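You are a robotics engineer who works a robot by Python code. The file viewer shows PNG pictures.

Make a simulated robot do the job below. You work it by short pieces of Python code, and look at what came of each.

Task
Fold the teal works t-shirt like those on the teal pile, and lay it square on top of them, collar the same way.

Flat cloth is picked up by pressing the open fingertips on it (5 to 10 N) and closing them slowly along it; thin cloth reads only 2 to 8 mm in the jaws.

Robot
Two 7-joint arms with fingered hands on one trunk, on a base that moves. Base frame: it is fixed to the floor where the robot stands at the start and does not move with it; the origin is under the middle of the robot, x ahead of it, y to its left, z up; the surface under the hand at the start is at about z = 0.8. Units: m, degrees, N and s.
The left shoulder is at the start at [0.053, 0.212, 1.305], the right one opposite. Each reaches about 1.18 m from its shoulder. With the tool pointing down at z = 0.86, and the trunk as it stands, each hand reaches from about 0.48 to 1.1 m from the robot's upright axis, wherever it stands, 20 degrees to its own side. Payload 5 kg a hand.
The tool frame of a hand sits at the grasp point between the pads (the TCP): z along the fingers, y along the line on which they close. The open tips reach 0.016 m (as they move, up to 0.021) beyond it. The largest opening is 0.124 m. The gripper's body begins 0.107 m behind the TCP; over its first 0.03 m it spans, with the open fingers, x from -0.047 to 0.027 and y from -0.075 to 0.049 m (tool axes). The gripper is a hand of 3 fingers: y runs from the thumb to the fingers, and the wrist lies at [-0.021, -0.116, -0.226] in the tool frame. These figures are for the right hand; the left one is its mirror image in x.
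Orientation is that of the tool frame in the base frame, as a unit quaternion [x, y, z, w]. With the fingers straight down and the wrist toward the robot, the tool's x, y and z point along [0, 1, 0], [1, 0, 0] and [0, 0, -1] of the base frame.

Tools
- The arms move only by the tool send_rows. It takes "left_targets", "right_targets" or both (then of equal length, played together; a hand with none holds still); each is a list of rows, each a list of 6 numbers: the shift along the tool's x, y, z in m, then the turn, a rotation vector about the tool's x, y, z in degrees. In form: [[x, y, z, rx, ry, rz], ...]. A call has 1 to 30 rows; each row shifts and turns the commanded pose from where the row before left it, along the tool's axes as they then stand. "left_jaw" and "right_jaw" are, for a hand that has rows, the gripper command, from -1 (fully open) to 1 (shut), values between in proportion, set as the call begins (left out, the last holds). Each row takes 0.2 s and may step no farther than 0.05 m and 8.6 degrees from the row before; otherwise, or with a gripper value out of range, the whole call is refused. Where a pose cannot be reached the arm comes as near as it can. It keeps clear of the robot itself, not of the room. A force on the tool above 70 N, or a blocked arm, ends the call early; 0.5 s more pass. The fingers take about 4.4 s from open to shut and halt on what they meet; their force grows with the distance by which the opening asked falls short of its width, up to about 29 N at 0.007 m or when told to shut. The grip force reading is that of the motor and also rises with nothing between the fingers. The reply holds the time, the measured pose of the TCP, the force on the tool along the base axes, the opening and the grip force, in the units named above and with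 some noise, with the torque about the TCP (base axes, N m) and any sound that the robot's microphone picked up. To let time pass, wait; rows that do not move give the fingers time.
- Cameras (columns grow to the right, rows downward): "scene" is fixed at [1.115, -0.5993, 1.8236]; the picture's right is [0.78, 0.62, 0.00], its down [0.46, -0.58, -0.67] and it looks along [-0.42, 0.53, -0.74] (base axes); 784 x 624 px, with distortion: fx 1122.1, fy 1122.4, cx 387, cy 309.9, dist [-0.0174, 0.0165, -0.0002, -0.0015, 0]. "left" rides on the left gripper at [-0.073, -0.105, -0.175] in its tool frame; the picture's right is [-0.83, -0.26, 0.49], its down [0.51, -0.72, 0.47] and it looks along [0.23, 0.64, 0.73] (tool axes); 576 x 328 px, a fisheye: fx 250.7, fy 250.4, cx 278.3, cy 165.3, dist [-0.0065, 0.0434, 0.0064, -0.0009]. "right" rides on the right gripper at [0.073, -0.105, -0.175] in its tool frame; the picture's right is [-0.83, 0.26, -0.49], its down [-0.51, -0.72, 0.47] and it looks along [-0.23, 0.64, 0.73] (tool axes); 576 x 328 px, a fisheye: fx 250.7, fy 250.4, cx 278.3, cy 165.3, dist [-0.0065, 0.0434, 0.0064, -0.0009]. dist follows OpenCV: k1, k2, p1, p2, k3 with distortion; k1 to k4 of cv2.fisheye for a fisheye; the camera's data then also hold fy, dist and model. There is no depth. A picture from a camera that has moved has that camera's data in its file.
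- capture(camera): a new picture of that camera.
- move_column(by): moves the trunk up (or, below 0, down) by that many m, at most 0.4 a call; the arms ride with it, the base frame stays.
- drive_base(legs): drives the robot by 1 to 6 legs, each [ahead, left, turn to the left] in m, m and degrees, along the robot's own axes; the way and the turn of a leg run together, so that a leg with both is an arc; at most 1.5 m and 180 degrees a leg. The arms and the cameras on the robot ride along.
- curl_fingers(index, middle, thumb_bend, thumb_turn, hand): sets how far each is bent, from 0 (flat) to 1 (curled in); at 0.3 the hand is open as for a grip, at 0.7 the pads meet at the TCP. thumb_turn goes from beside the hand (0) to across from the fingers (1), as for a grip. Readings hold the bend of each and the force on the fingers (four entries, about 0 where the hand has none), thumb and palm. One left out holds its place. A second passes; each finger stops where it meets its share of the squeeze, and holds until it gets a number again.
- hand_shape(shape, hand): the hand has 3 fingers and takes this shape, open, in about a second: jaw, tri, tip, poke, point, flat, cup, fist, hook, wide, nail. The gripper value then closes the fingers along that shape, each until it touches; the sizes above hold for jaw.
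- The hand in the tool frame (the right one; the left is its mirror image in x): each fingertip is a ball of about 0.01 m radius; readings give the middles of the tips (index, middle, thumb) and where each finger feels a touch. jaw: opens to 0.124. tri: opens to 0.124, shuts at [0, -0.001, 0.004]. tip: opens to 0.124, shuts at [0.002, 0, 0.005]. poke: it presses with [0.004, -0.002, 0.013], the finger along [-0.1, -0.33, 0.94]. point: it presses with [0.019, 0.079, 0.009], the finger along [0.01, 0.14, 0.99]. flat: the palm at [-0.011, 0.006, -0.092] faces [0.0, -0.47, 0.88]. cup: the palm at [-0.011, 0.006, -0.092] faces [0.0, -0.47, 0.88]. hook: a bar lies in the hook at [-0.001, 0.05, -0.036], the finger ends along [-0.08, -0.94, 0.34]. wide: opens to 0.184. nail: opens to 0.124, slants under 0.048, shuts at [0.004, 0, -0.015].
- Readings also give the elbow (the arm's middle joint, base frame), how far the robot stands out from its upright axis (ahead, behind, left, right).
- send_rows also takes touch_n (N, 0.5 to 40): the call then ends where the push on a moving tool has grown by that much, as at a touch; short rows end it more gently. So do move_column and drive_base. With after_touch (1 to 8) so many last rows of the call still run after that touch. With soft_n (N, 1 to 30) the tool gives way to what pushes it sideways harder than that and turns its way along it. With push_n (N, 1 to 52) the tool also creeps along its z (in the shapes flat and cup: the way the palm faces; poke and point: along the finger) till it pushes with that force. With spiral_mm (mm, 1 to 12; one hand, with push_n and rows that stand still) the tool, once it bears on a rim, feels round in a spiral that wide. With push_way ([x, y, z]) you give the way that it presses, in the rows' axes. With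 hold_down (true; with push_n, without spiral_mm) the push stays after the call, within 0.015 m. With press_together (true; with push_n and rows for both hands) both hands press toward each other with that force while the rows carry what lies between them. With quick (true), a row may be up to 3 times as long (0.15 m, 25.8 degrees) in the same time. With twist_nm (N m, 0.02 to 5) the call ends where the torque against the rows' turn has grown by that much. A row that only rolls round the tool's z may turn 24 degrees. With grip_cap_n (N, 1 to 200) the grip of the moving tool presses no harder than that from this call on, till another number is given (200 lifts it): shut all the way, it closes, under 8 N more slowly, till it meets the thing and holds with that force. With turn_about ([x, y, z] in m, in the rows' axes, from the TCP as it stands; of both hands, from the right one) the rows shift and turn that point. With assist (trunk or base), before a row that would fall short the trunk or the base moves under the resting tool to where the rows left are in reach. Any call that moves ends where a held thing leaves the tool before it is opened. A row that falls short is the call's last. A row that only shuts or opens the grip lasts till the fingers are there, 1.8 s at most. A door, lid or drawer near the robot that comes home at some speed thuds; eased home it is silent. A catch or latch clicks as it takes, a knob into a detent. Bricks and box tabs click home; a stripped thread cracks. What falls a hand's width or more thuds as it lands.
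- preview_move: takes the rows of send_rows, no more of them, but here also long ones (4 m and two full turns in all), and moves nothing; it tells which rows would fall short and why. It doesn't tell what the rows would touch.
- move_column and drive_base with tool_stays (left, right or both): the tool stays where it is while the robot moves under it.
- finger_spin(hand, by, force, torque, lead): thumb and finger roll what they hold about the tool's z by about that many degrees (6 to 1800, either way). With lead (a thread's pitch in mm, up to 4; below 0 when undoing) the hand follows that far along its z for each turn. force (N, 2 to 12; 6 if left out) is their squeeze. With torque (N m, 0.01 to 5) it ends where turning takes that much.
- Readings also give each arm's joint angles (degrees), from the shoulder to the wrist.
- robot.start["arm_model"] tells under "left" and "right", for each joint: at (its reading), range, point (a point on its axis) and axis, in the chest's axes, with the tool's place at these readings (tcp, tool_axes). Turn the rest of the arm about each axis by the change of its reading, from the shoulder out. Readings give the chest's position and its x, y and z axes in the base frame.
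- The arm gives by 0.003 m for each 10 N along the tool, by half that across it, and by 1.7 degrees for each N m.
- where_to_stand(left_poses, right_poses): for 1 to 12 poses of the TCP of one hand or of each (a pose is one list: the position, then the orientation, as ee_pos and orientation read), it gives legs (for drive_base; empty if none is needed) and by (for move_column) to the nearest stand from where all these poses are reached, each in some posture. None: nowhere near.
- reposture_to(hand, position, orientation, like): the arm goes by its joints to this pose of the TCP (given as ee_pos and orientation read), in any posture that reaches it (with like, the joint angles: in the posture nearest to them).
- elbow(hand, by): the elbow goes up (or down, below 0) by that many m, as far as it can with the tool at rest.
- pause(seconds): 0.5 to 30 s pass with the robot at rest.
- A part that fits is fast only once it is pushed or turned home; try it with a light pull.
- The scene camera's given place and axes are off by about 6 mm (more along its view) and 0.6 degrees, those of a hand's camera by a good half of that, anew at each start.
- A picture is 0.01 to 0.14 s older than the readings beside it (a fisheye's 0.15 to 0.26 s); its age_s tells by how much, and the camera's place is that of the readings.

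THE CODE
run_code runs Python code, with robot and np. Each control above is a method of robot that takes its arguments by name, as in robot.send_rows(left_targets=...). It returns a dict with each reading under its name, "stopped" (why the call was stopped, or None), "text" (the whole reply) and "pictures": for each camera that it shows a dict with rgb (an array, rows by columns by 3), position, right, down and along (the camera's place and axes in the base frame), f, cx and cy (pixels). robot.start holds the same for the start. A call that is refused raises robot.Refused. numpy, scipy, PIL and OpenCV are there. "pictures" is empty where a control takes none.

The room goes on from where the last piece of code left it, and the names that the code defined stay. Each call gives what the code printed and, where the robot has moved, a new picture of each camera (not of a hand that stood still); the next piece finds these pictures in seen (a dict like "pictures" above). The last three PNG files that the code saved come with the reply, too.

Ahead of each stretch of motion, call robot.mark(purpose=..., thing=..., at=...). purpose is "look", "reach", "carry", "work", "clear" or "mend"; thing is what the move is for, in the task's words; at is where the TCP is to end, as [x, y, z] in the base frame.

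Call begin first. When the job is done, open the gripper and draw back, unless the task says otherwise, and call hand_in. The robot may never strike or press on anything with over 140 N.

Request:
begin()

```text
The code runs in /workdir/runs/start0.
time_s: 0.0
left_ee_pos: [0.6731, 0.2872, 1.0294]
left_orientation: [0.708, 0.706, -0.001, 0.001]
left_force: [0.0, 0.0, 0.0]
left_moment: [0.0, 0.0, 0.0]
left_finger_gap: 0.1237
left_finger_force: 0.1
left_shape: jaw
left_bend: [0.3, 0.3, 0.3, 0.97]
left_finger forces: [0.1, 0.0, 0.1, 0.0, 0.0, 0.0]
left_fingertips: [[-0.0093, 0.0723, 0.0032], [0.0171, 0.0706, 0.0056], [0.0005, -0.0716, 0.0023]]
left_joint angles: [46.4, 24.9, -3.0, 121.0, 24.9, -105.8, 15.6]
left_elbow: [0.274, 0.4108, 0.9291]
right_ee_pos: [0.6888, -0.3059, 1.0845]
right_orientation: [0.706, 0.708, 0.001, 0.006]
right_force: [0.0, 0.0, 0.0]
right_moment: [0.0, 0.0, 0.0]
right_finger_gap: 0.1237
right_finger_force: 0.1
right_shape: jaw
right_bend: [0.3, 0.3, 0.3, 0.97]
right_finger forces: [0.1, 0.0, 0.0, 0.1, 0.1, 0.0]
right_fingertips: [[0.0081, 0.0709, 0.004], [-0.016, 0.0724, 0.0049], [-0.0002, -0.0716, 0.0024]]
right_joint angles: [68.4, 58.4, -37.0, 118.8, -128.9, 86.2, -137.0]
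right_elbow: [0.271, -0.6079, 1.145]
trunk travel left (down, up): [-0.493, 0.071]
robot x, y, heading: [0.0039, 0.0014, -0.0]
stands out: [0.78, 0.26, 0.5, 0.7]
chest position: [0.0338, -0.0, 1.312]
chest axes: [[0.9362, 0.0, -0.3516], [0.0, 1.0, 0.0], [0.3516, 0.0, 0.9362]]
at 0 s; pictures: scene, right, left
```

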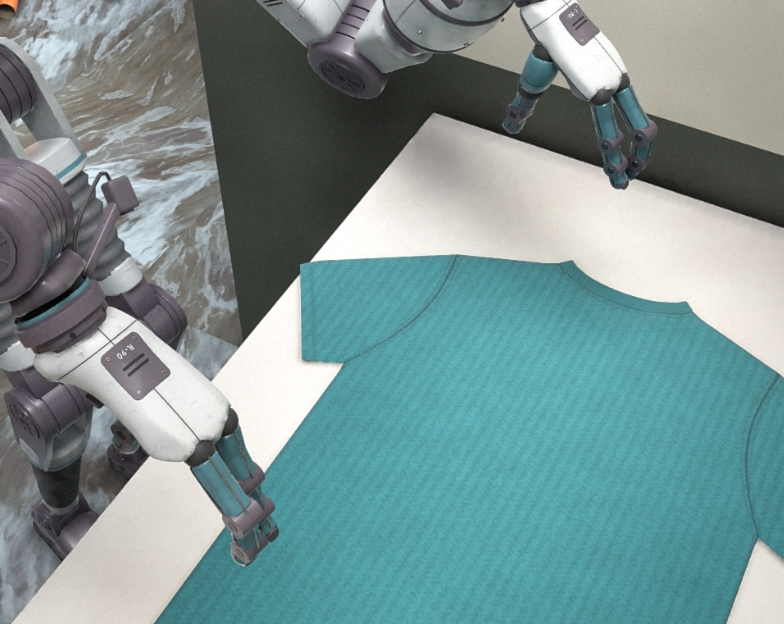

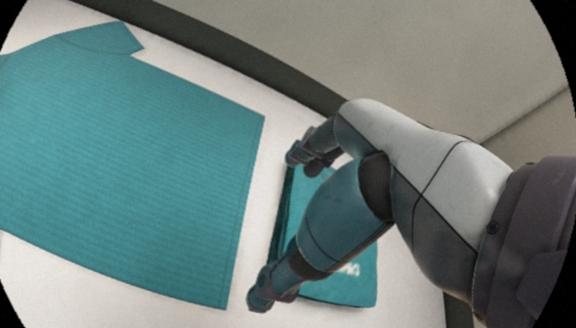

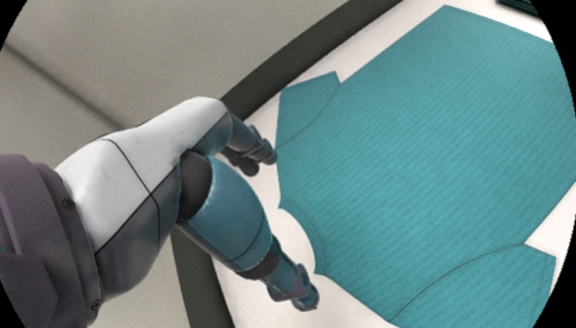

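```python
import numpy as np, cv2, json
from PIL import Image
print(robot.start.keys())
for k,p in robot.start['pictures'].items():
    print(k,{a:(b if a!='rgb' else b.shape) for a,b in p.items()})
print(robot.start['arm_model'])
for k,p in robot.start['pictures'].items():
    im=Image.fromarray(p['rgb']); im=im.resize((im.width*2,im.height*2),Image.LANCZOS); im.save(f'start_{k}.png')
```

```text
dict_keys(['stopped', 'text', 'time_s', 'left_ee_pos', 'left_orientation', 'left_force', 'left_moment', 'left_finger_gap', 'left_finger_force', 'left_shape', 'left_bend', 'left_finger forces', 'left_fingertips', 'left_joint angles', 'left_elbow', 'right_ee_pos', 'right_orientation', 'right_force', 'right_moment', 'right_finger_gap', 'right_finger_force', 'right_shape', 'right_bend', 'right_finger forces', 'right_fingertips', 'right_joint angles', 'right_elbow', 'trunk travel left (down, up)', 'robot x, y, heading', 'stands out', 'chest position', 'chest axes', 'pictures', 'arm_model'])
scene {'position': array([ 1.115 , -0.5993,  1.8236]), 'right': array([0.7806, 0.625 , 0.    ]), 'down': array([ 0.4614, -0.5762, -0.6746]), 'along': array([-0.4217,  0.5266, -0.7382]), 'f': 1122.1, 'cx': 387.0, 'cy': 309.9, 'fy': 1122.4, 'dist': array([-0.0174,  0.0165, -0.0002, -0.0015,  0.    ]), 'model': 'radial', 'age_s': 0.027, 'rgb': (624, 784, 3)}
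right {'position': array([ 0.5807, -0.2323,  1.2576]), 'right': array([ 0.2597, -0.8252,  0.5016]), 'down': array([-0.715 , -0.5135, -0.4744]), 'along': array([ 0.649 , -0.2355, -0.7234]), 'f': 250.7, 'cx': 278.3, 'cy': 165.3, 'fy': 250.4, 'dist': array([-0.0065,  0.0434,  0.0064, -0.0009]), 'model': 'fisheye', 'age_s': 0.235, 'rgb': (328, 576, 3)}
left {'position': array([0.5681, 0.2153, 1.2038]), 'right': array([-0.2633, -0.8317, -0.4889]), 'down': array([-0.7186,  0.5072, -0.4759]), 'along': array([ 0.6437,  0.226 , -0.7311]), 'f': 250.7, 'cx': 278.3, 'cy': 165.3, 'fy': 250.4, 'dist': array([-0.0065,  0.0434,  0.0064, -0.0009]), 'model': 'fisheye', 'age_s': 0.185, 'rgb': (328, 576, 3)}
{'left': {'at': [46.4, 24.85, -2.98, 121.01, 24.91, -105.82, 15.55], 'range': [[-66.0, 170.0], [-23.0, 147.0], [-147.0, 147.0], [2.0, 144.0], [-164.0, 164.0], [-115.0, 115.0], [-172.0, 172.0]], 'point': [[0.02, 0.1279, 0.0], [0.02, 0.2117, 0.0], [0.1143, 0.272, -0.0898], [0.3597, 0.4111, -0.2739], [0.4304, 0.3869, -0.1487], [0.5101, 0.3097, 0.1303], [0.5565, 0.3095, 0.1009]], 'axis': [[0.0, -1.0, 0.0], [0.6896, 0.0, 0.7242], [-0.6572, -0.4203, 0.6257], [0.2681, -0.9061, -0.3271], [-0.2653, 0.257, -0.9293], [-0.1469, -0.9633, -0.2245], [-0.8445, 0.004, 0.5355]], 'slides': [False, False, False, False, False, False, False], 'tcp': [0.6978, 0.2873, -0.0399], 'tool_axes': [[0.0035, 1.0, -0.002], [0.9359, -0.0026, 0.3522], [0.3522, -0.0031, -0.9359]]}, 'right': {'at': [68.36, 58.39, -36.98, 118.76, -128.94, 86.18, -136.96], 'range': [[-66.0, 170.0], [-23.0, 147.0], [-147.0, 147.0], [2.0, 144.0], [-164.0, 164.0], [-115.0, 115.0], [-172.0, 172.0]], 'point': [[0.02, -0.128, 0.0], [0.02, -0.2117, 0.0], [0.0899, -0.334, -0.0277], [0.2807, -0.6079, -0.0726], [0.3717, -0.5323, 0.0126], [0.5043, -0.3263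, 0.1863], [0.5509, -0.3264, 0.1572]], 'axis': [[0.0, -1.0, 0.0], [-0.3688, 0.0, -0.9295], [0.4871, -0.8517, -0.1933], [-0.4106, -0.4187, 0.81], [0.4414, 0.6861, 0.5783], [-0.3626, 0.7259, -0.5844], [0.8484, -0.0024, -0.5294]], 'slides': [False, False, False, False, False, False, False], 'tcp': [0.6933, -0.3058, 0.0172], 'tool_axes': [[-0.0018, 1.0, -0.0074], [0.9333, 0.0043, 0.359], [0.359, -0.0063, -0.9333]]}}
at 0 s; pictures: start_scene.png, start_right.png, start_left.png
```

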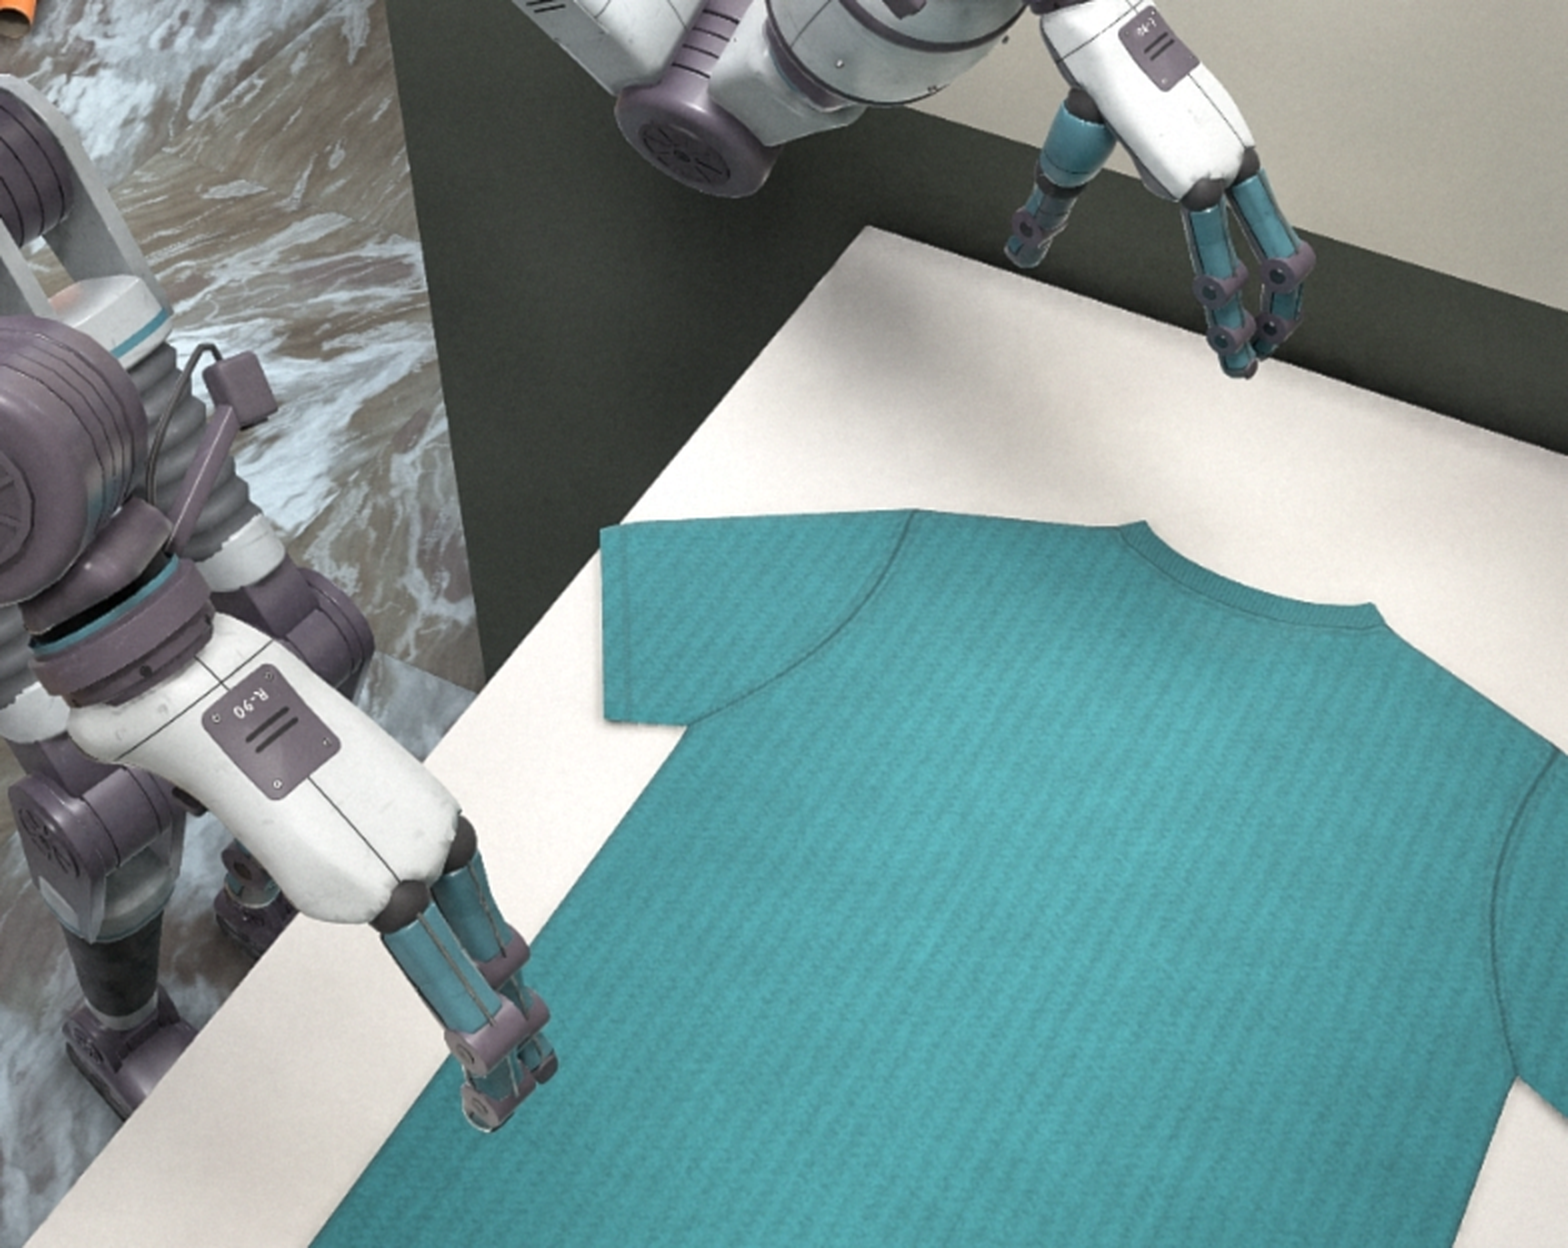

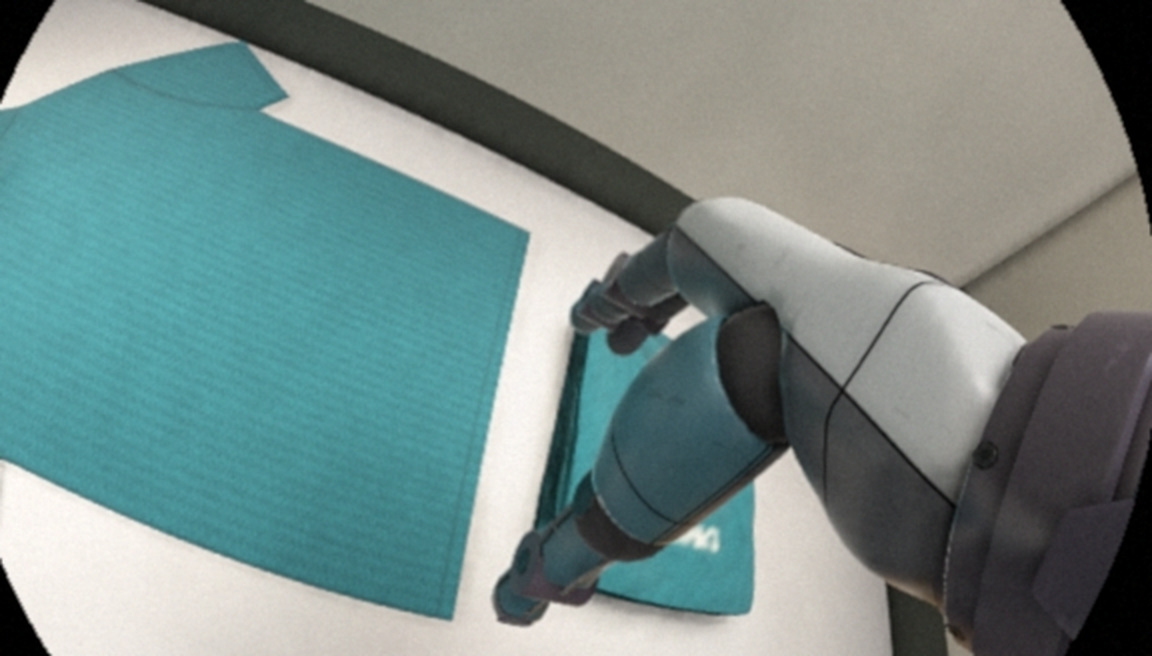

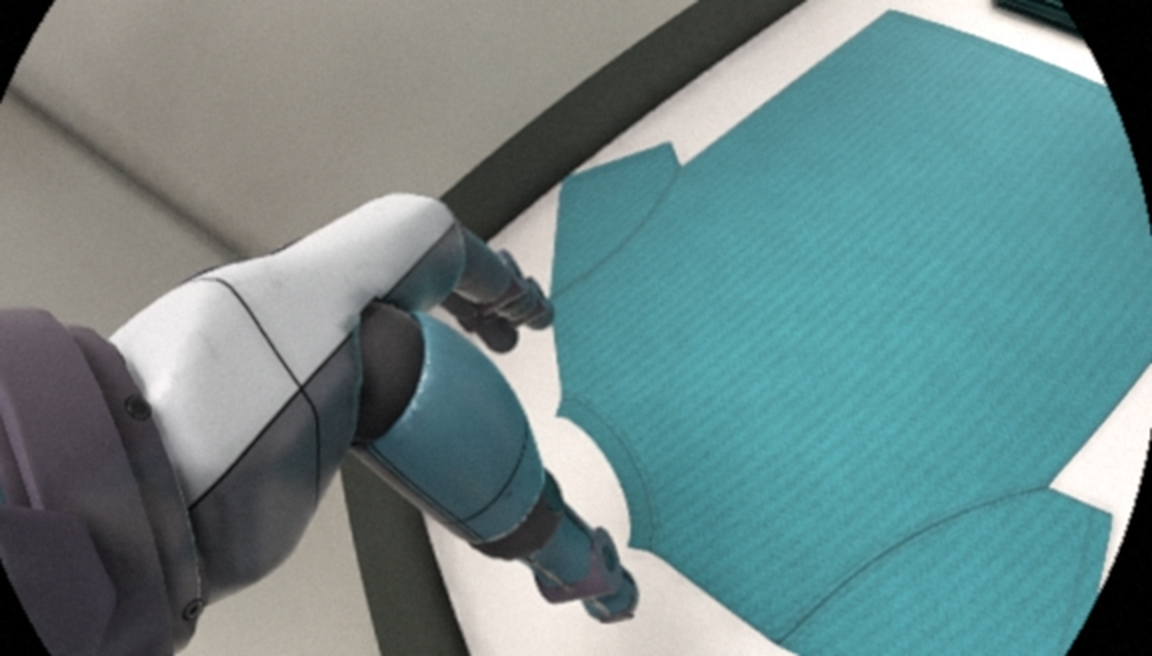

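```python
from scipy.spatial.transform import Rotation as Rot, Slerp
def proj(p,P):
    P=np.asarray(P,float); sh=P.shape[:-1]; Q=P.reshape(-1,3)-p['position']
    x=Q@p['right']; y=Q@p['down']; z=Q@p['along']
    d=p['dist']
    if p['model']=='fisheye':
        r=np.hypot(x,y)+1e-12; th=np.arctan2(r,z)
        td=th*(1+d[0]*th**2+d[1]*th**4+d[2]*th**6+d[3]*th**8)
        u=p['f']*td*x/r+p['cx']; v=p['fy']*td*y/r+p['cy']
        bad=th>1.35
    else:
        a=x/z;b=y/z;r2=a*a+b*b
        k=1+d[0]*r2+d[1]*r2**2+d[4]*r2**3
        u=p['f']*(a*k+2*d[2]*a*b+d[3]*(r2+2*a*a))+p['cx']; v=p['fy']*(b*k+d[2]*(r2+2*b*b)+2*d[3]*a*b)+p['cy']
        bad=(z<=0)|(r2>1)
    u[bad]=-1e4; v[bad]=-1e4
    return np.stack([u,v],-1).reshape(sh+(2,))
def ray(p,uv):
    uv=np.array(uv,float).reshape(-1,1,2)
    K=np.array([[p['f'],0,p['cx']],[0,p['fy'],p['cy']],[0,0,1]])
    if p['model']=='fisheye':
        xd=(uv[:,0,0]-p['cx'])/p['f']; yd=(uv[:,0,1]-p['cy'])/p['fy']; td=np.hypot(xd,yd)+1e-12; th=td.copy(); d=p['dist']
        for _ in range(30):
            f=th*(1+d[0]*th**2+d[1]*th**4+d[2]*th**6+d[3]*th**8)-td
            df=1+3*d[0]*th**2+5*d[1]*th**4+7*d[2]*th**6+9*d[3]*th**8
            th-=f/df
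        c=np.stack([np.sin(th)*xd/td,np.sin(th)*yd/td,np.cos(th)],-1)
    else:
        n=cv2.undistortPoints(uv,K,p['dist'])[:,0]; c=np.c_[n,np.ones(len(n))]
    D=c@np.array([p['right'],p['down'],p['along']])
    return D/np.linalg.norm(D,axis=1)[:,None]
def onz(p,uv,z=0.8):
    D=ray(p,uv); t=(z-p['position'][2])/D[:,2]
    return p['position']+D*t[:,None]
def ortho(p,z=0.8,xr=(0.3,1.3),yr=(-0.95,0.65),res=0.00125,grid=True,fn=None):
    # picture: up = +x, left = +y
    xs=np.arange(xr[1],xr[0],-res); ys=np.arange(yr[1],yr[0],-res)
    X,Y=np.meshgrid(xs,ys,indexing='ij'); P=np.stack([X,Y,np.full_like(X,z)],-1)
    uv=proj(p,P).astype(np.float32)
    im=cv2.remap(np.ascontiguousarray(p['rgb']),uv[...,0],uv[...,1],cv2.INTER_CUBIC)
    if grid:
        ov=im.copy()
        for x in np.arange(np.ceil(xr[0]*10)/10,xr[1],0.1):
            r=int(round((xr[1]-x)/res)); cv2.line(ov,(0,r),(im.shape[1],r),(255,255,0),1); cv2.putText(im,f'{x:.1f}',(2,r-2),0,0.5,(255,0,0),1);cv2.putText(ov,f'{x:.1f}',(2,r-2),0,0.5,(255,0,0),1)
        for y in np.arange(np.ceil(yr[0]*10)/10,yr[1],0.1):
            c=int(round((yr[1]-y)/res)); cv2.line(ov,(c,0),(c,im.shape[0]),(255,255,0),1); cv2.putText(im,f'{y:.1f}',(c+2,14),0,0.5,(255,0,0),1);cv2.putText(ov,f'{y:.1f}',(c+2,14),0,0.5,(255,0,0),1)
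        im=cv2.addWeighted(im,0.65,ov,0.35,0)
    if fn: Image.fromarray(im).save(fn)
    return im
S0=robot.start['pictures']
for k in S0: ortho(S0[k],fn=f'o_{k}.png')
```

```text
at 0 s; pictures: o_scene.png, o_right.png, o_left.png
```

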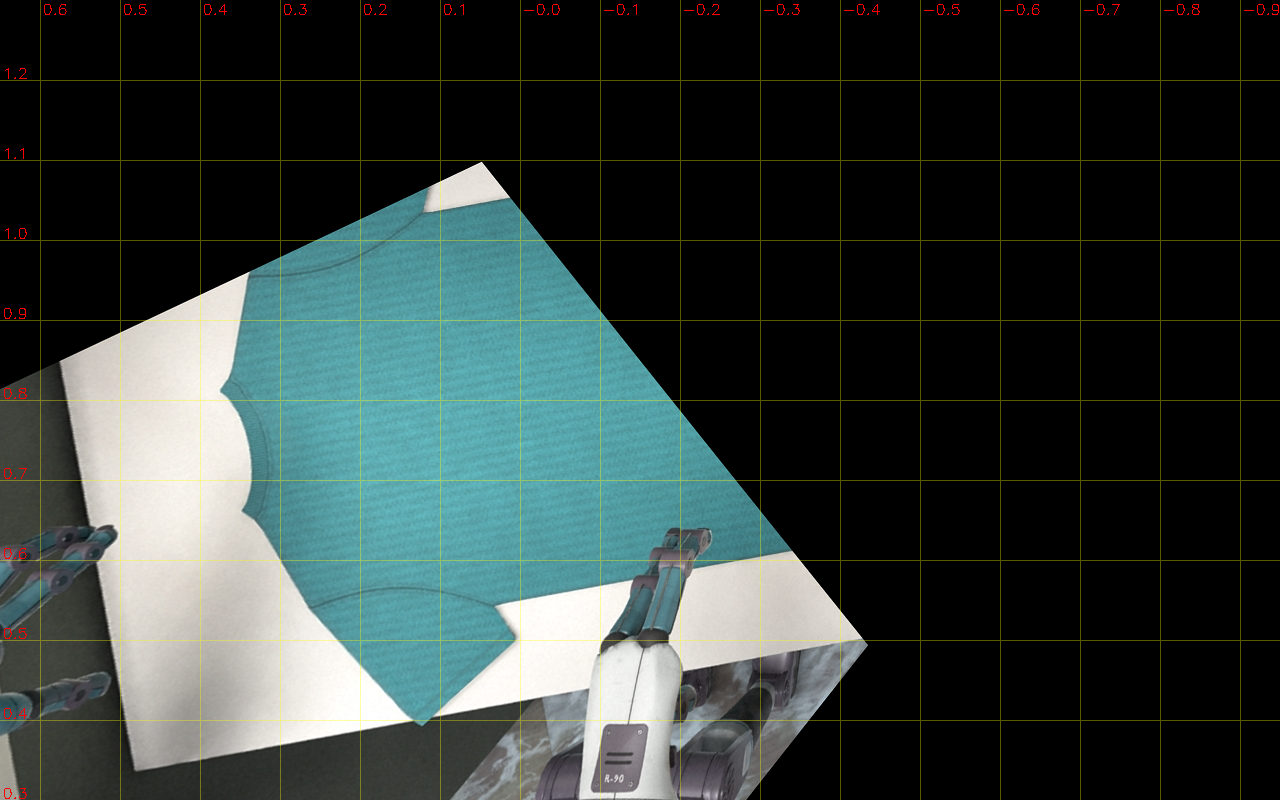

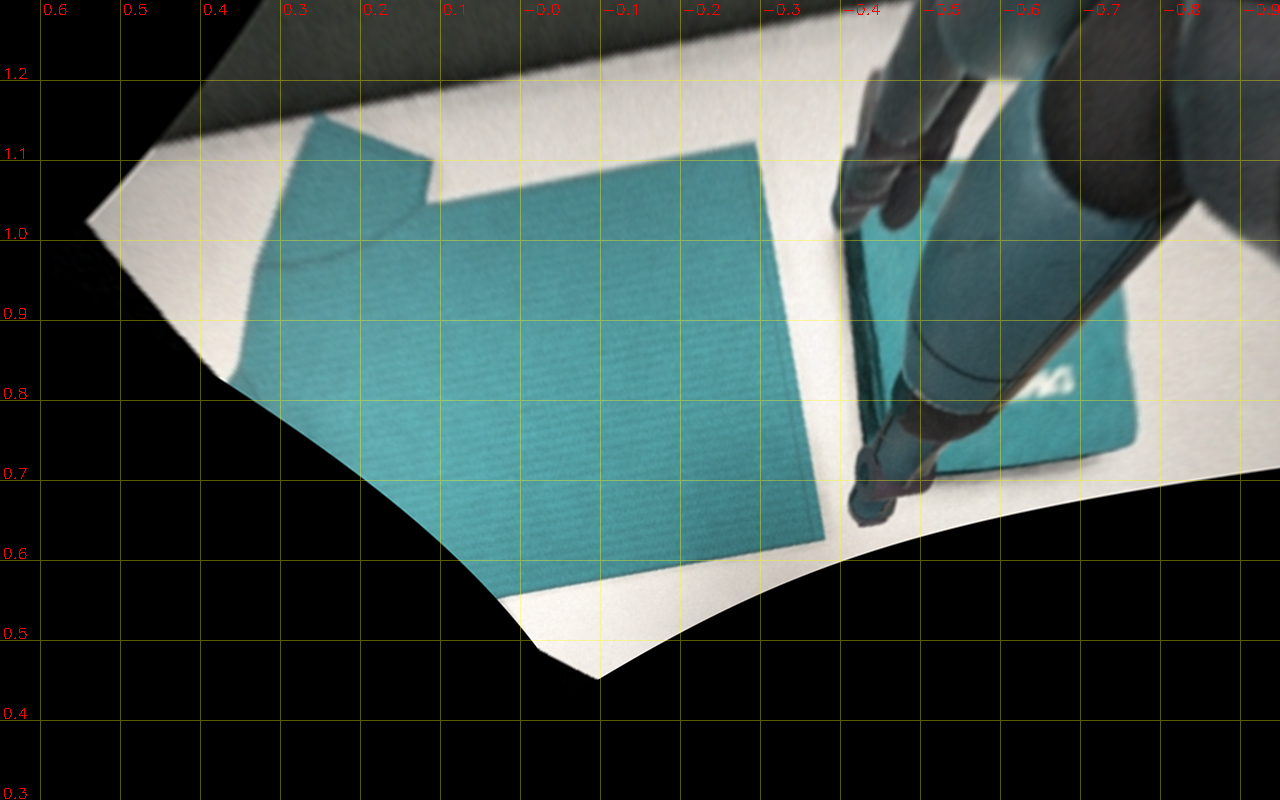

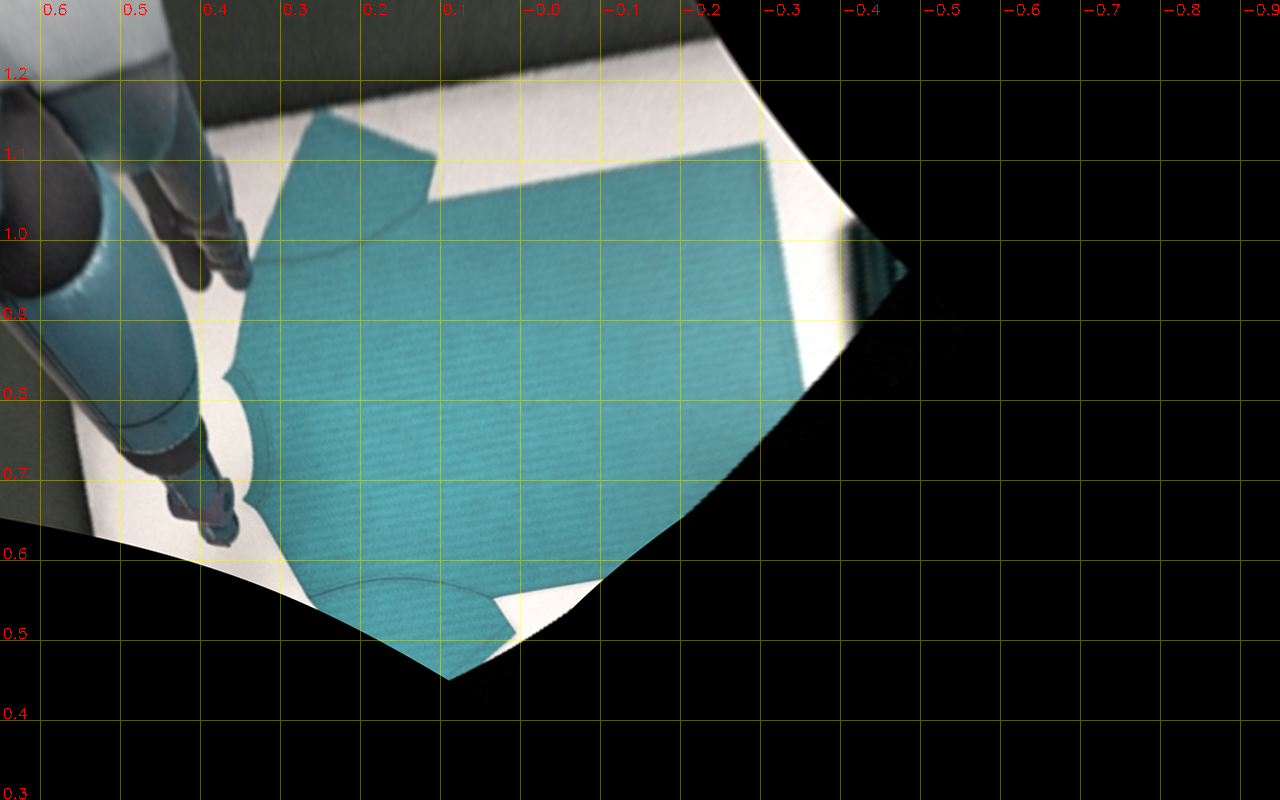

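```python
ST={k:v for k,v in robot.start.items()}
def upd(r):
    for k,v in r.items():
        if k!='pictures': ST[k]=v
    return r
def pose(h): return np.array(ST[h+'_ee_pos'],float), Rot.from_quat(ST[h+'_orientation'])
R0=Rot.from_matrix(np.array([[0,1,0],[1,0,0],[0,0,-1]]).T)
def Rz(a): return Rot.from_euler('z',a,degrees=True)
def Rax(ax,a): ax=np.array(ax,float); return Rot.from_rotvec(ax/np.linalg.norm(ax)*np.radians(a))
def rows_from(p0,r0,poses):
    rows=[]
    for p,r in poses:
        d=r0.inv().apply(np.array(p)-p0); t=np.degrees((r0.inv()*r).as_rotvec())
        rows.append([float(x) for x in (*d,*t)]); p0=np.array(p,float); r0=r
    return rows
def ease(n,k=0.25):
    # trapezoid speed profile, n steps -> fractions
    t=(np.arange(n)+0.5)/n; v=np.minimum(1,np.minimum(t,1-t)/k+0.15); s=np.cumsum(v); return s/s[-1]
def line(p0,r0,p1,r1,n,e=True):
    s=ease(n) if e else np.arange(1,n+1)/n
    sl=Slerp([0,1],Rot.concatenate([r0,r1]))
    return [(np.array(p0)+(np.array(p1)-np.array(p0))*t,sl(min(t,1))) for t in s]
def nrows(p0,r0,p1,r1,step=0.035,ast=6.0):
    return int(max(2,np.ceil(np.linalg.norm(np.array(p1)-p0)/step),np.ceil(np.degrees((r0.inv()*r1).magnitude())/ast)))
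def brief(r):
    print('t',r['time_s'],'stopped',r['stopped'])
    for h in('left','right'):
        print(' ',h,r[h+'_ee_pos'],r[h+'_orientation'],'F',r[h+'_force'],'gap',r[h+'_finger_gap'],'gf',r[h+'_finger_force'],'ff',r[h+'_finger forces'])
CAMT={}
for h in('left','right'):
    p,r=pose(h); c=S0[h]
    CAMT[h]={k:(r.inv().apply(c[k]-p) if k=='position' else r.inv().apply(c[k])) for k in('position','right','down','along')}
def camat(h,p,r):
    c=dict(S0[h])
    for k in('right','down','along'): c[k]=r.apply(CAMT[h][k])
    c['position']=np.array(p)+r.apply(CAMT[h]['position']); return c
pile=np.array([[0.68,-0.44,0.8],[0.73,-0.75,0.8],[1.08,-0.70,0.85],[1.03,-0.38,0.85]])
im=S0['right']['rgb'].copy()
for (p,yaw,col) in [((0.72,-0.62,1.10),-20,(255,0,0)),((0.76,-0.68,1.08),0,(0,255,0)),((0.78,-0.55,1.10),-40,(0,0,255))]:
    uv=proj(camat('right',p,Rz(yaw)*R0),pile); cv2.polylines(im,[uv.astype(np.int32)],True,col,1)
    p0,r0=pose('right')
    print(robot.preview_move(right_targets=rows_from(p0,r0,[(p,Rz(yaw)*R0)]))['text'])
Image.fromarray(im).resize((1152,656)).save('v.png')
print(onz(S0['right'],[(443,300),(446,325),(420,255)]))
```

```text
every row is in reach
right fingertips at the last pose, as now bent (base frame): [[0.79, -0.636, 1.095], [0.783, -0.659, 1.094], [0.653, -0.595, 1.098]]
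right hand would fall short: row 1 (row 1: joint 7 at its end (1 is at the shoulder); short by 0.044 m and 0.0 degrees; another posture of the arm reaches the last pose; with assist the robot looks for a place from which the rows are in reach)
right fingertips at the last pose, as now bent (base frame): [[0.832, -0.671, 1.075], [0.833, -0.696, 1.074], [0.689, -0.68, 1.078]]
every row is in reach
right fingertips at the last pose, as now bent (base frame): [[0.841, -0.588, 1.095], [0.825, -0.608, 1.094], [0.725, -0.504, 1.098]]
[[ 0.85171287 -1.17920541  0.8       ]
 [ 0.75855213 -1.20095209  0.8       ]
 [ 0.98446307 -1.005771    0.8       ]]
at 0 s; pictures: scene, v.png
```

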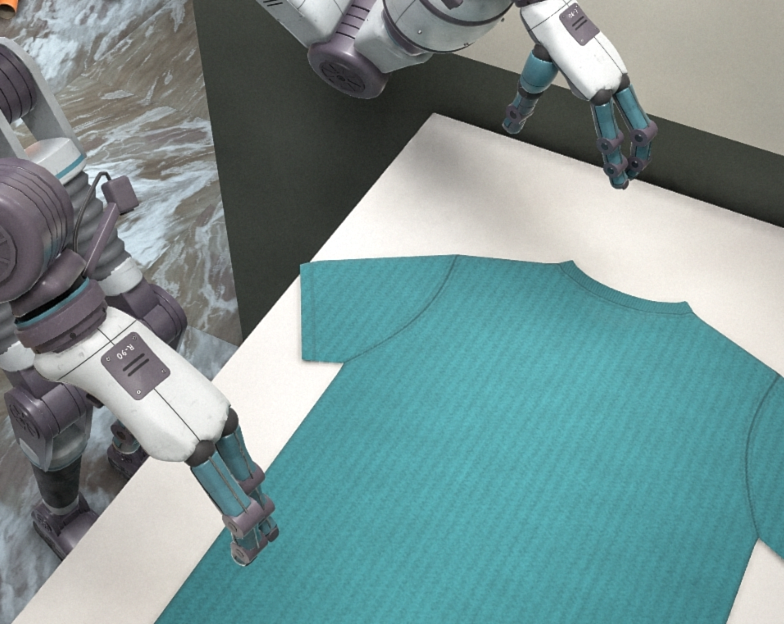

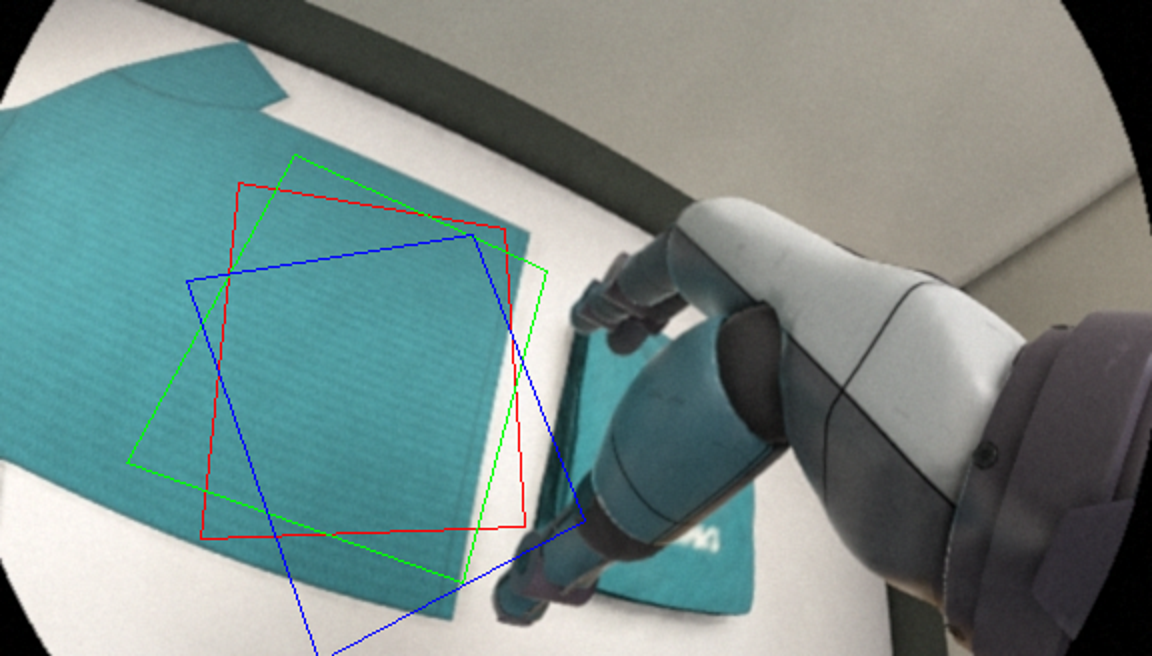

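```python
p0,r0=pose('right'); p1=np.array([0.725,-0.62,1.09]); r1=Rz(-22)*R0
robot.mark(purpose='look',thing='teal pile',at=p1.tolist())
r=upd(robot.send_rows(right_targets=rows_from(p0,r0,line(p0,r0,p1,r1,11))))
brief(r)
P1=robot.capture(camera='right')['pictures']['right']
Image.fromarray(P1['rgb']).resize((1728,984),Image.LANCZOS).save('v.png')
ortho(P1,z=0.84,xr=(0.5,1.3),yr=(-1.1,-0.1),res=0.001,fn='o.png');
```

```text
t 2.8 stopped None
  left [0.6732, 0.2872, 1.0293] [0.708, 0.706, -0.001, 0.001] F [-0.1, 0.0, 0.2] gap 0.1237 gf 0.0 ff [0.0, 0.1, 0.0, 0.0, 0.1, 0.0]
  right [0.7253, -0.6198, 1.09] [0.828, 0.561, 0.001, -0.003] F [-0.1, 0.2, 0.2] gap 0.1237 gf 0.0 ff [0.0, 0.1, 0.0, 0.0, 0.1, 0.0]
at 3 s; pictures: scene, right, v.png, o.png
```

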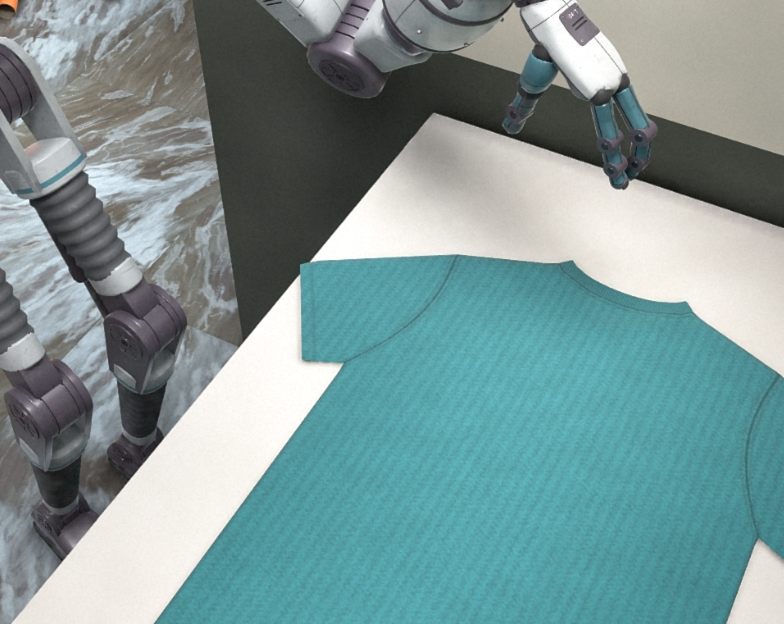

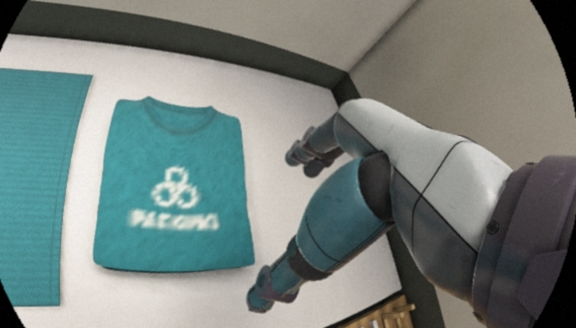

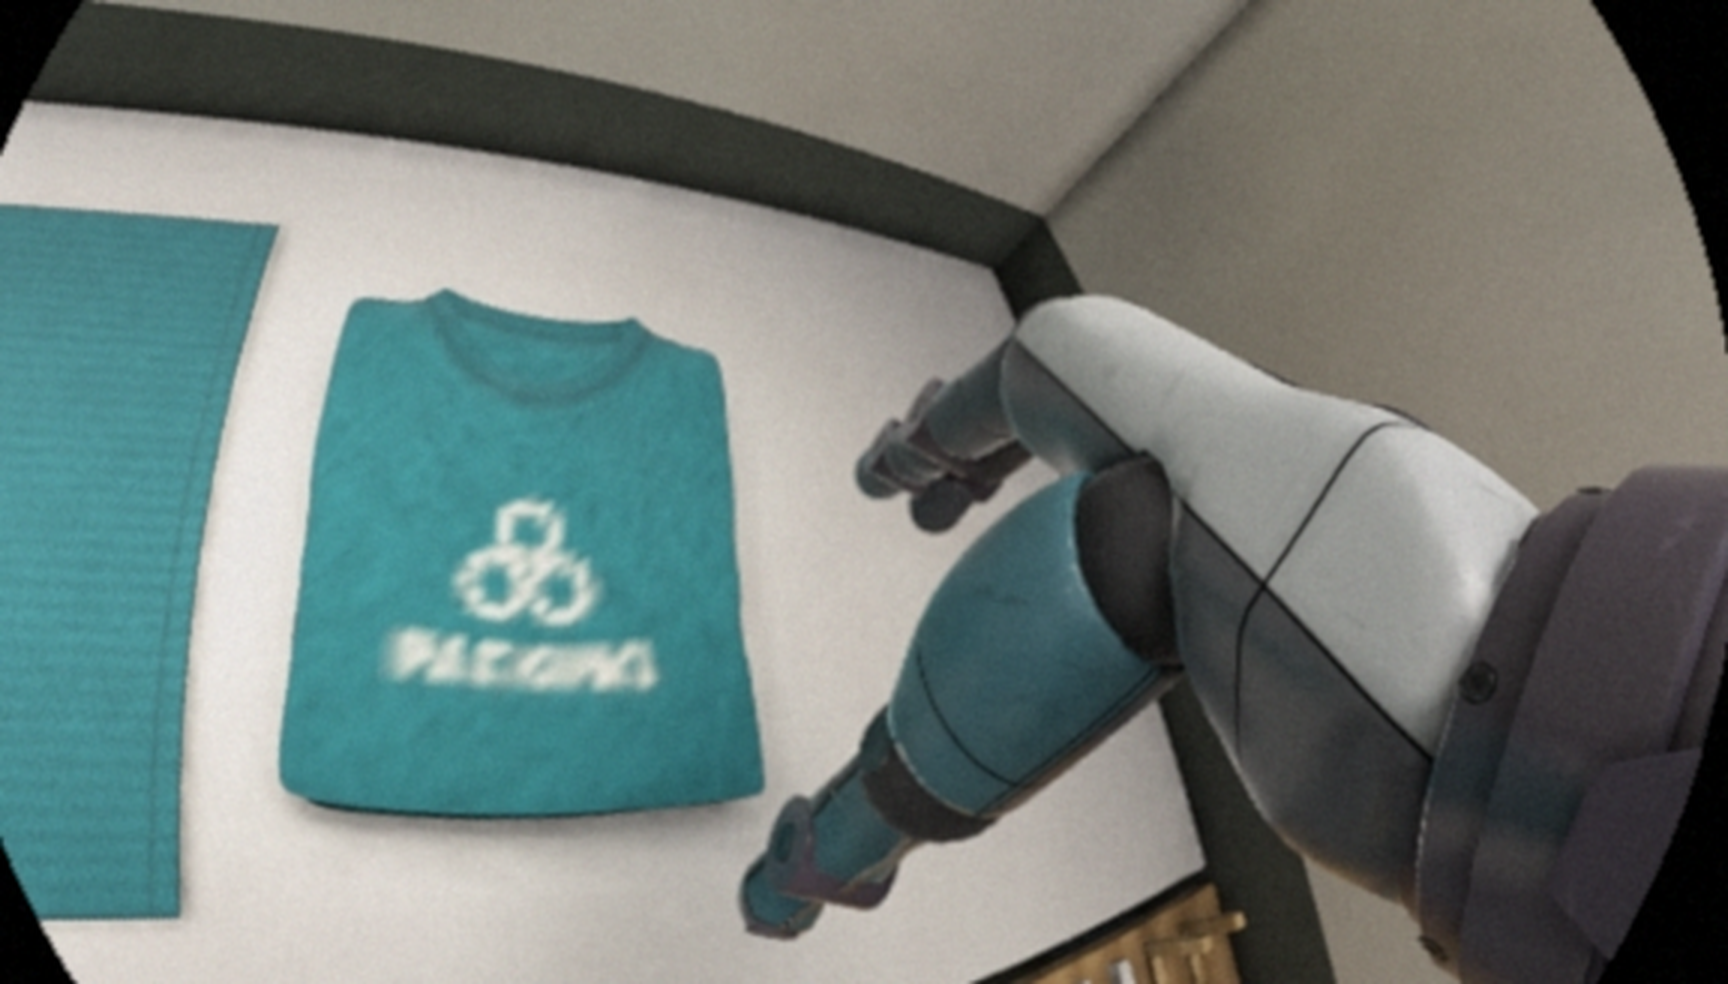

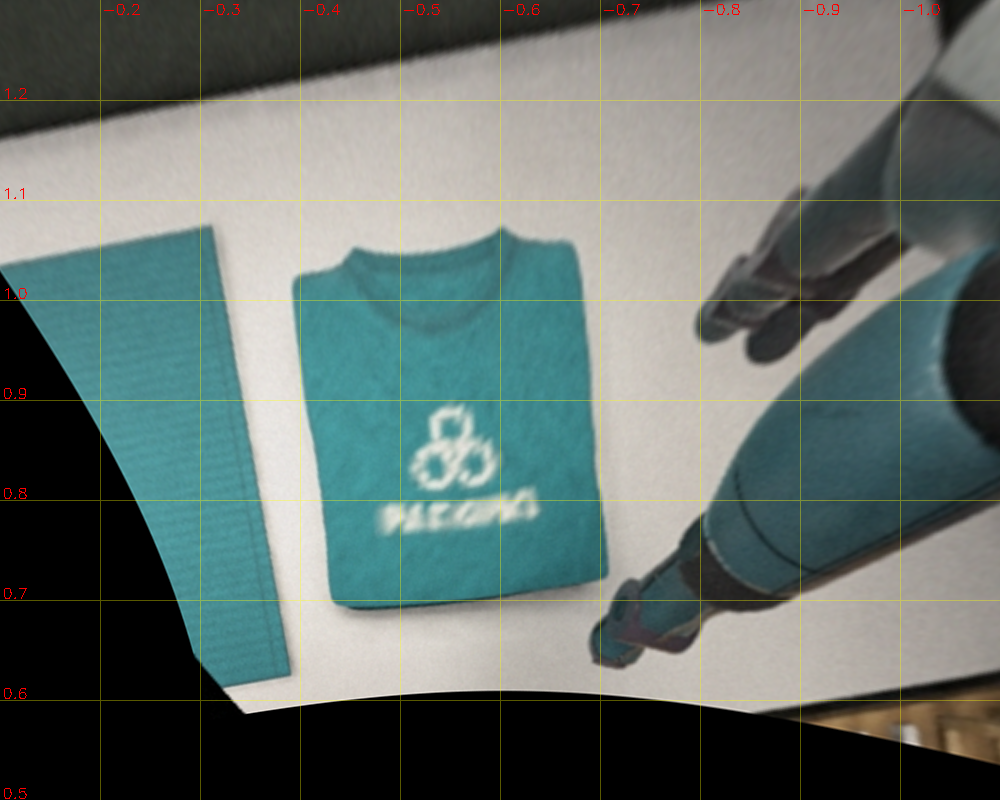

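```python
def tri(obs):
    A=np.zeros((3,3)); b=np.zeros(3)
    for p,uv in obs:
        d=ray(p,[uv])[0]; M=np.eye(3)-np.outer(d,d); A+=M; b+=M@p['position']
    X=np.linalg.solve(A,b)
    return X,[np.round(proj(p,X[None])[0]-uv,1) for p,uv in obs]
def f3(u,v,s): return ((u+0.5)/s-0.5,(v+0.5)/s-0.5)
print('hem near',tri([(S0['right'],f3(453,620,2)),(P1,f3(179,917,3))]))
print('hem far',tri([(S0['right'],f3(530,234,2)),(P1,f3(279,226,3)),(S0['left'],f3(891,10,2))]))
print('pile corner',tri([(S0['right'],f3(750,613,2)),(P1,f3(764,792,3))]))
print('G',tri([(S0['right'],f3(712,541,2)),(P1,f3(642,666,3))]))
print('armpit near',tri([(S0['scene'],f3(689,724,2)),(S0['left'],f3(1049,487,2)),(S0['right'],f3(3,460,2))]))
print('armpit far',tri([(S0['scene'],f3(1518,1076,2)),(S0['left'],f3(682,166,2)),(S0['right'],f3(261,110,2))]))
ims=[]
for z in (0.84,0.85,0.86):
    a=ortho(P1,z=z,xr=(0.62,1.12),yr=(-0.78,-0.33),res=0.001,grid=False); b=ortho(S0['right'],z=z,xr=(0.62,1.12),yr=(-0.78,-0.33),res=0.001,grid=False)
    ims.append((a//2+b//2))
Image.fromarray(np.hstack(ims)).save('o.png')
Image.fromarray(S0['right']['rgb'][130:328,230:420]).resize((950,990),Image.LANCZOS).save('v.png')
Image.fromarray(S0['left']['rgb'][0:50,470:576]).resize((1060,500),Image.LANCZOS).save('v2.png')
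```

```text
hem near (array([ 0.62450284, -0.38036854,  0.80676879]), [array([-0.1,  0.9]), array([-0.1, -1.1])])
hem far (array([ 1.10961165, -0.29446772,  0.80648103]), [array([-0.1,  0.8]), array([-0.2, -0.7]), array([-0.2, -0.1])])
pile corner (array([ 0.7216516 , -0.69766552,  0.86116209]), [array([0. , 0.8]), array([-0.3, -1.1])])
G (array([ 0.79226419, -0.62497547,  0.85488965]), [array([-0. ,  0.5]), array([-0.1, -0.7])])
armpit near (array([0.54934074, 0.0308054 , 0.80024823]), [array([2.3, 4.3]), array([2.3, 0.1]), array([-3.1, -0.3])])
armpit far (array([1.03866312, 0.11483506, 0.80789441]), [array([1.5, 2.5]), array([ 1. , -0.5]), array([-1.5, -0.6])])
at 3 s; pictures: o.png, v.png, v2.png
```

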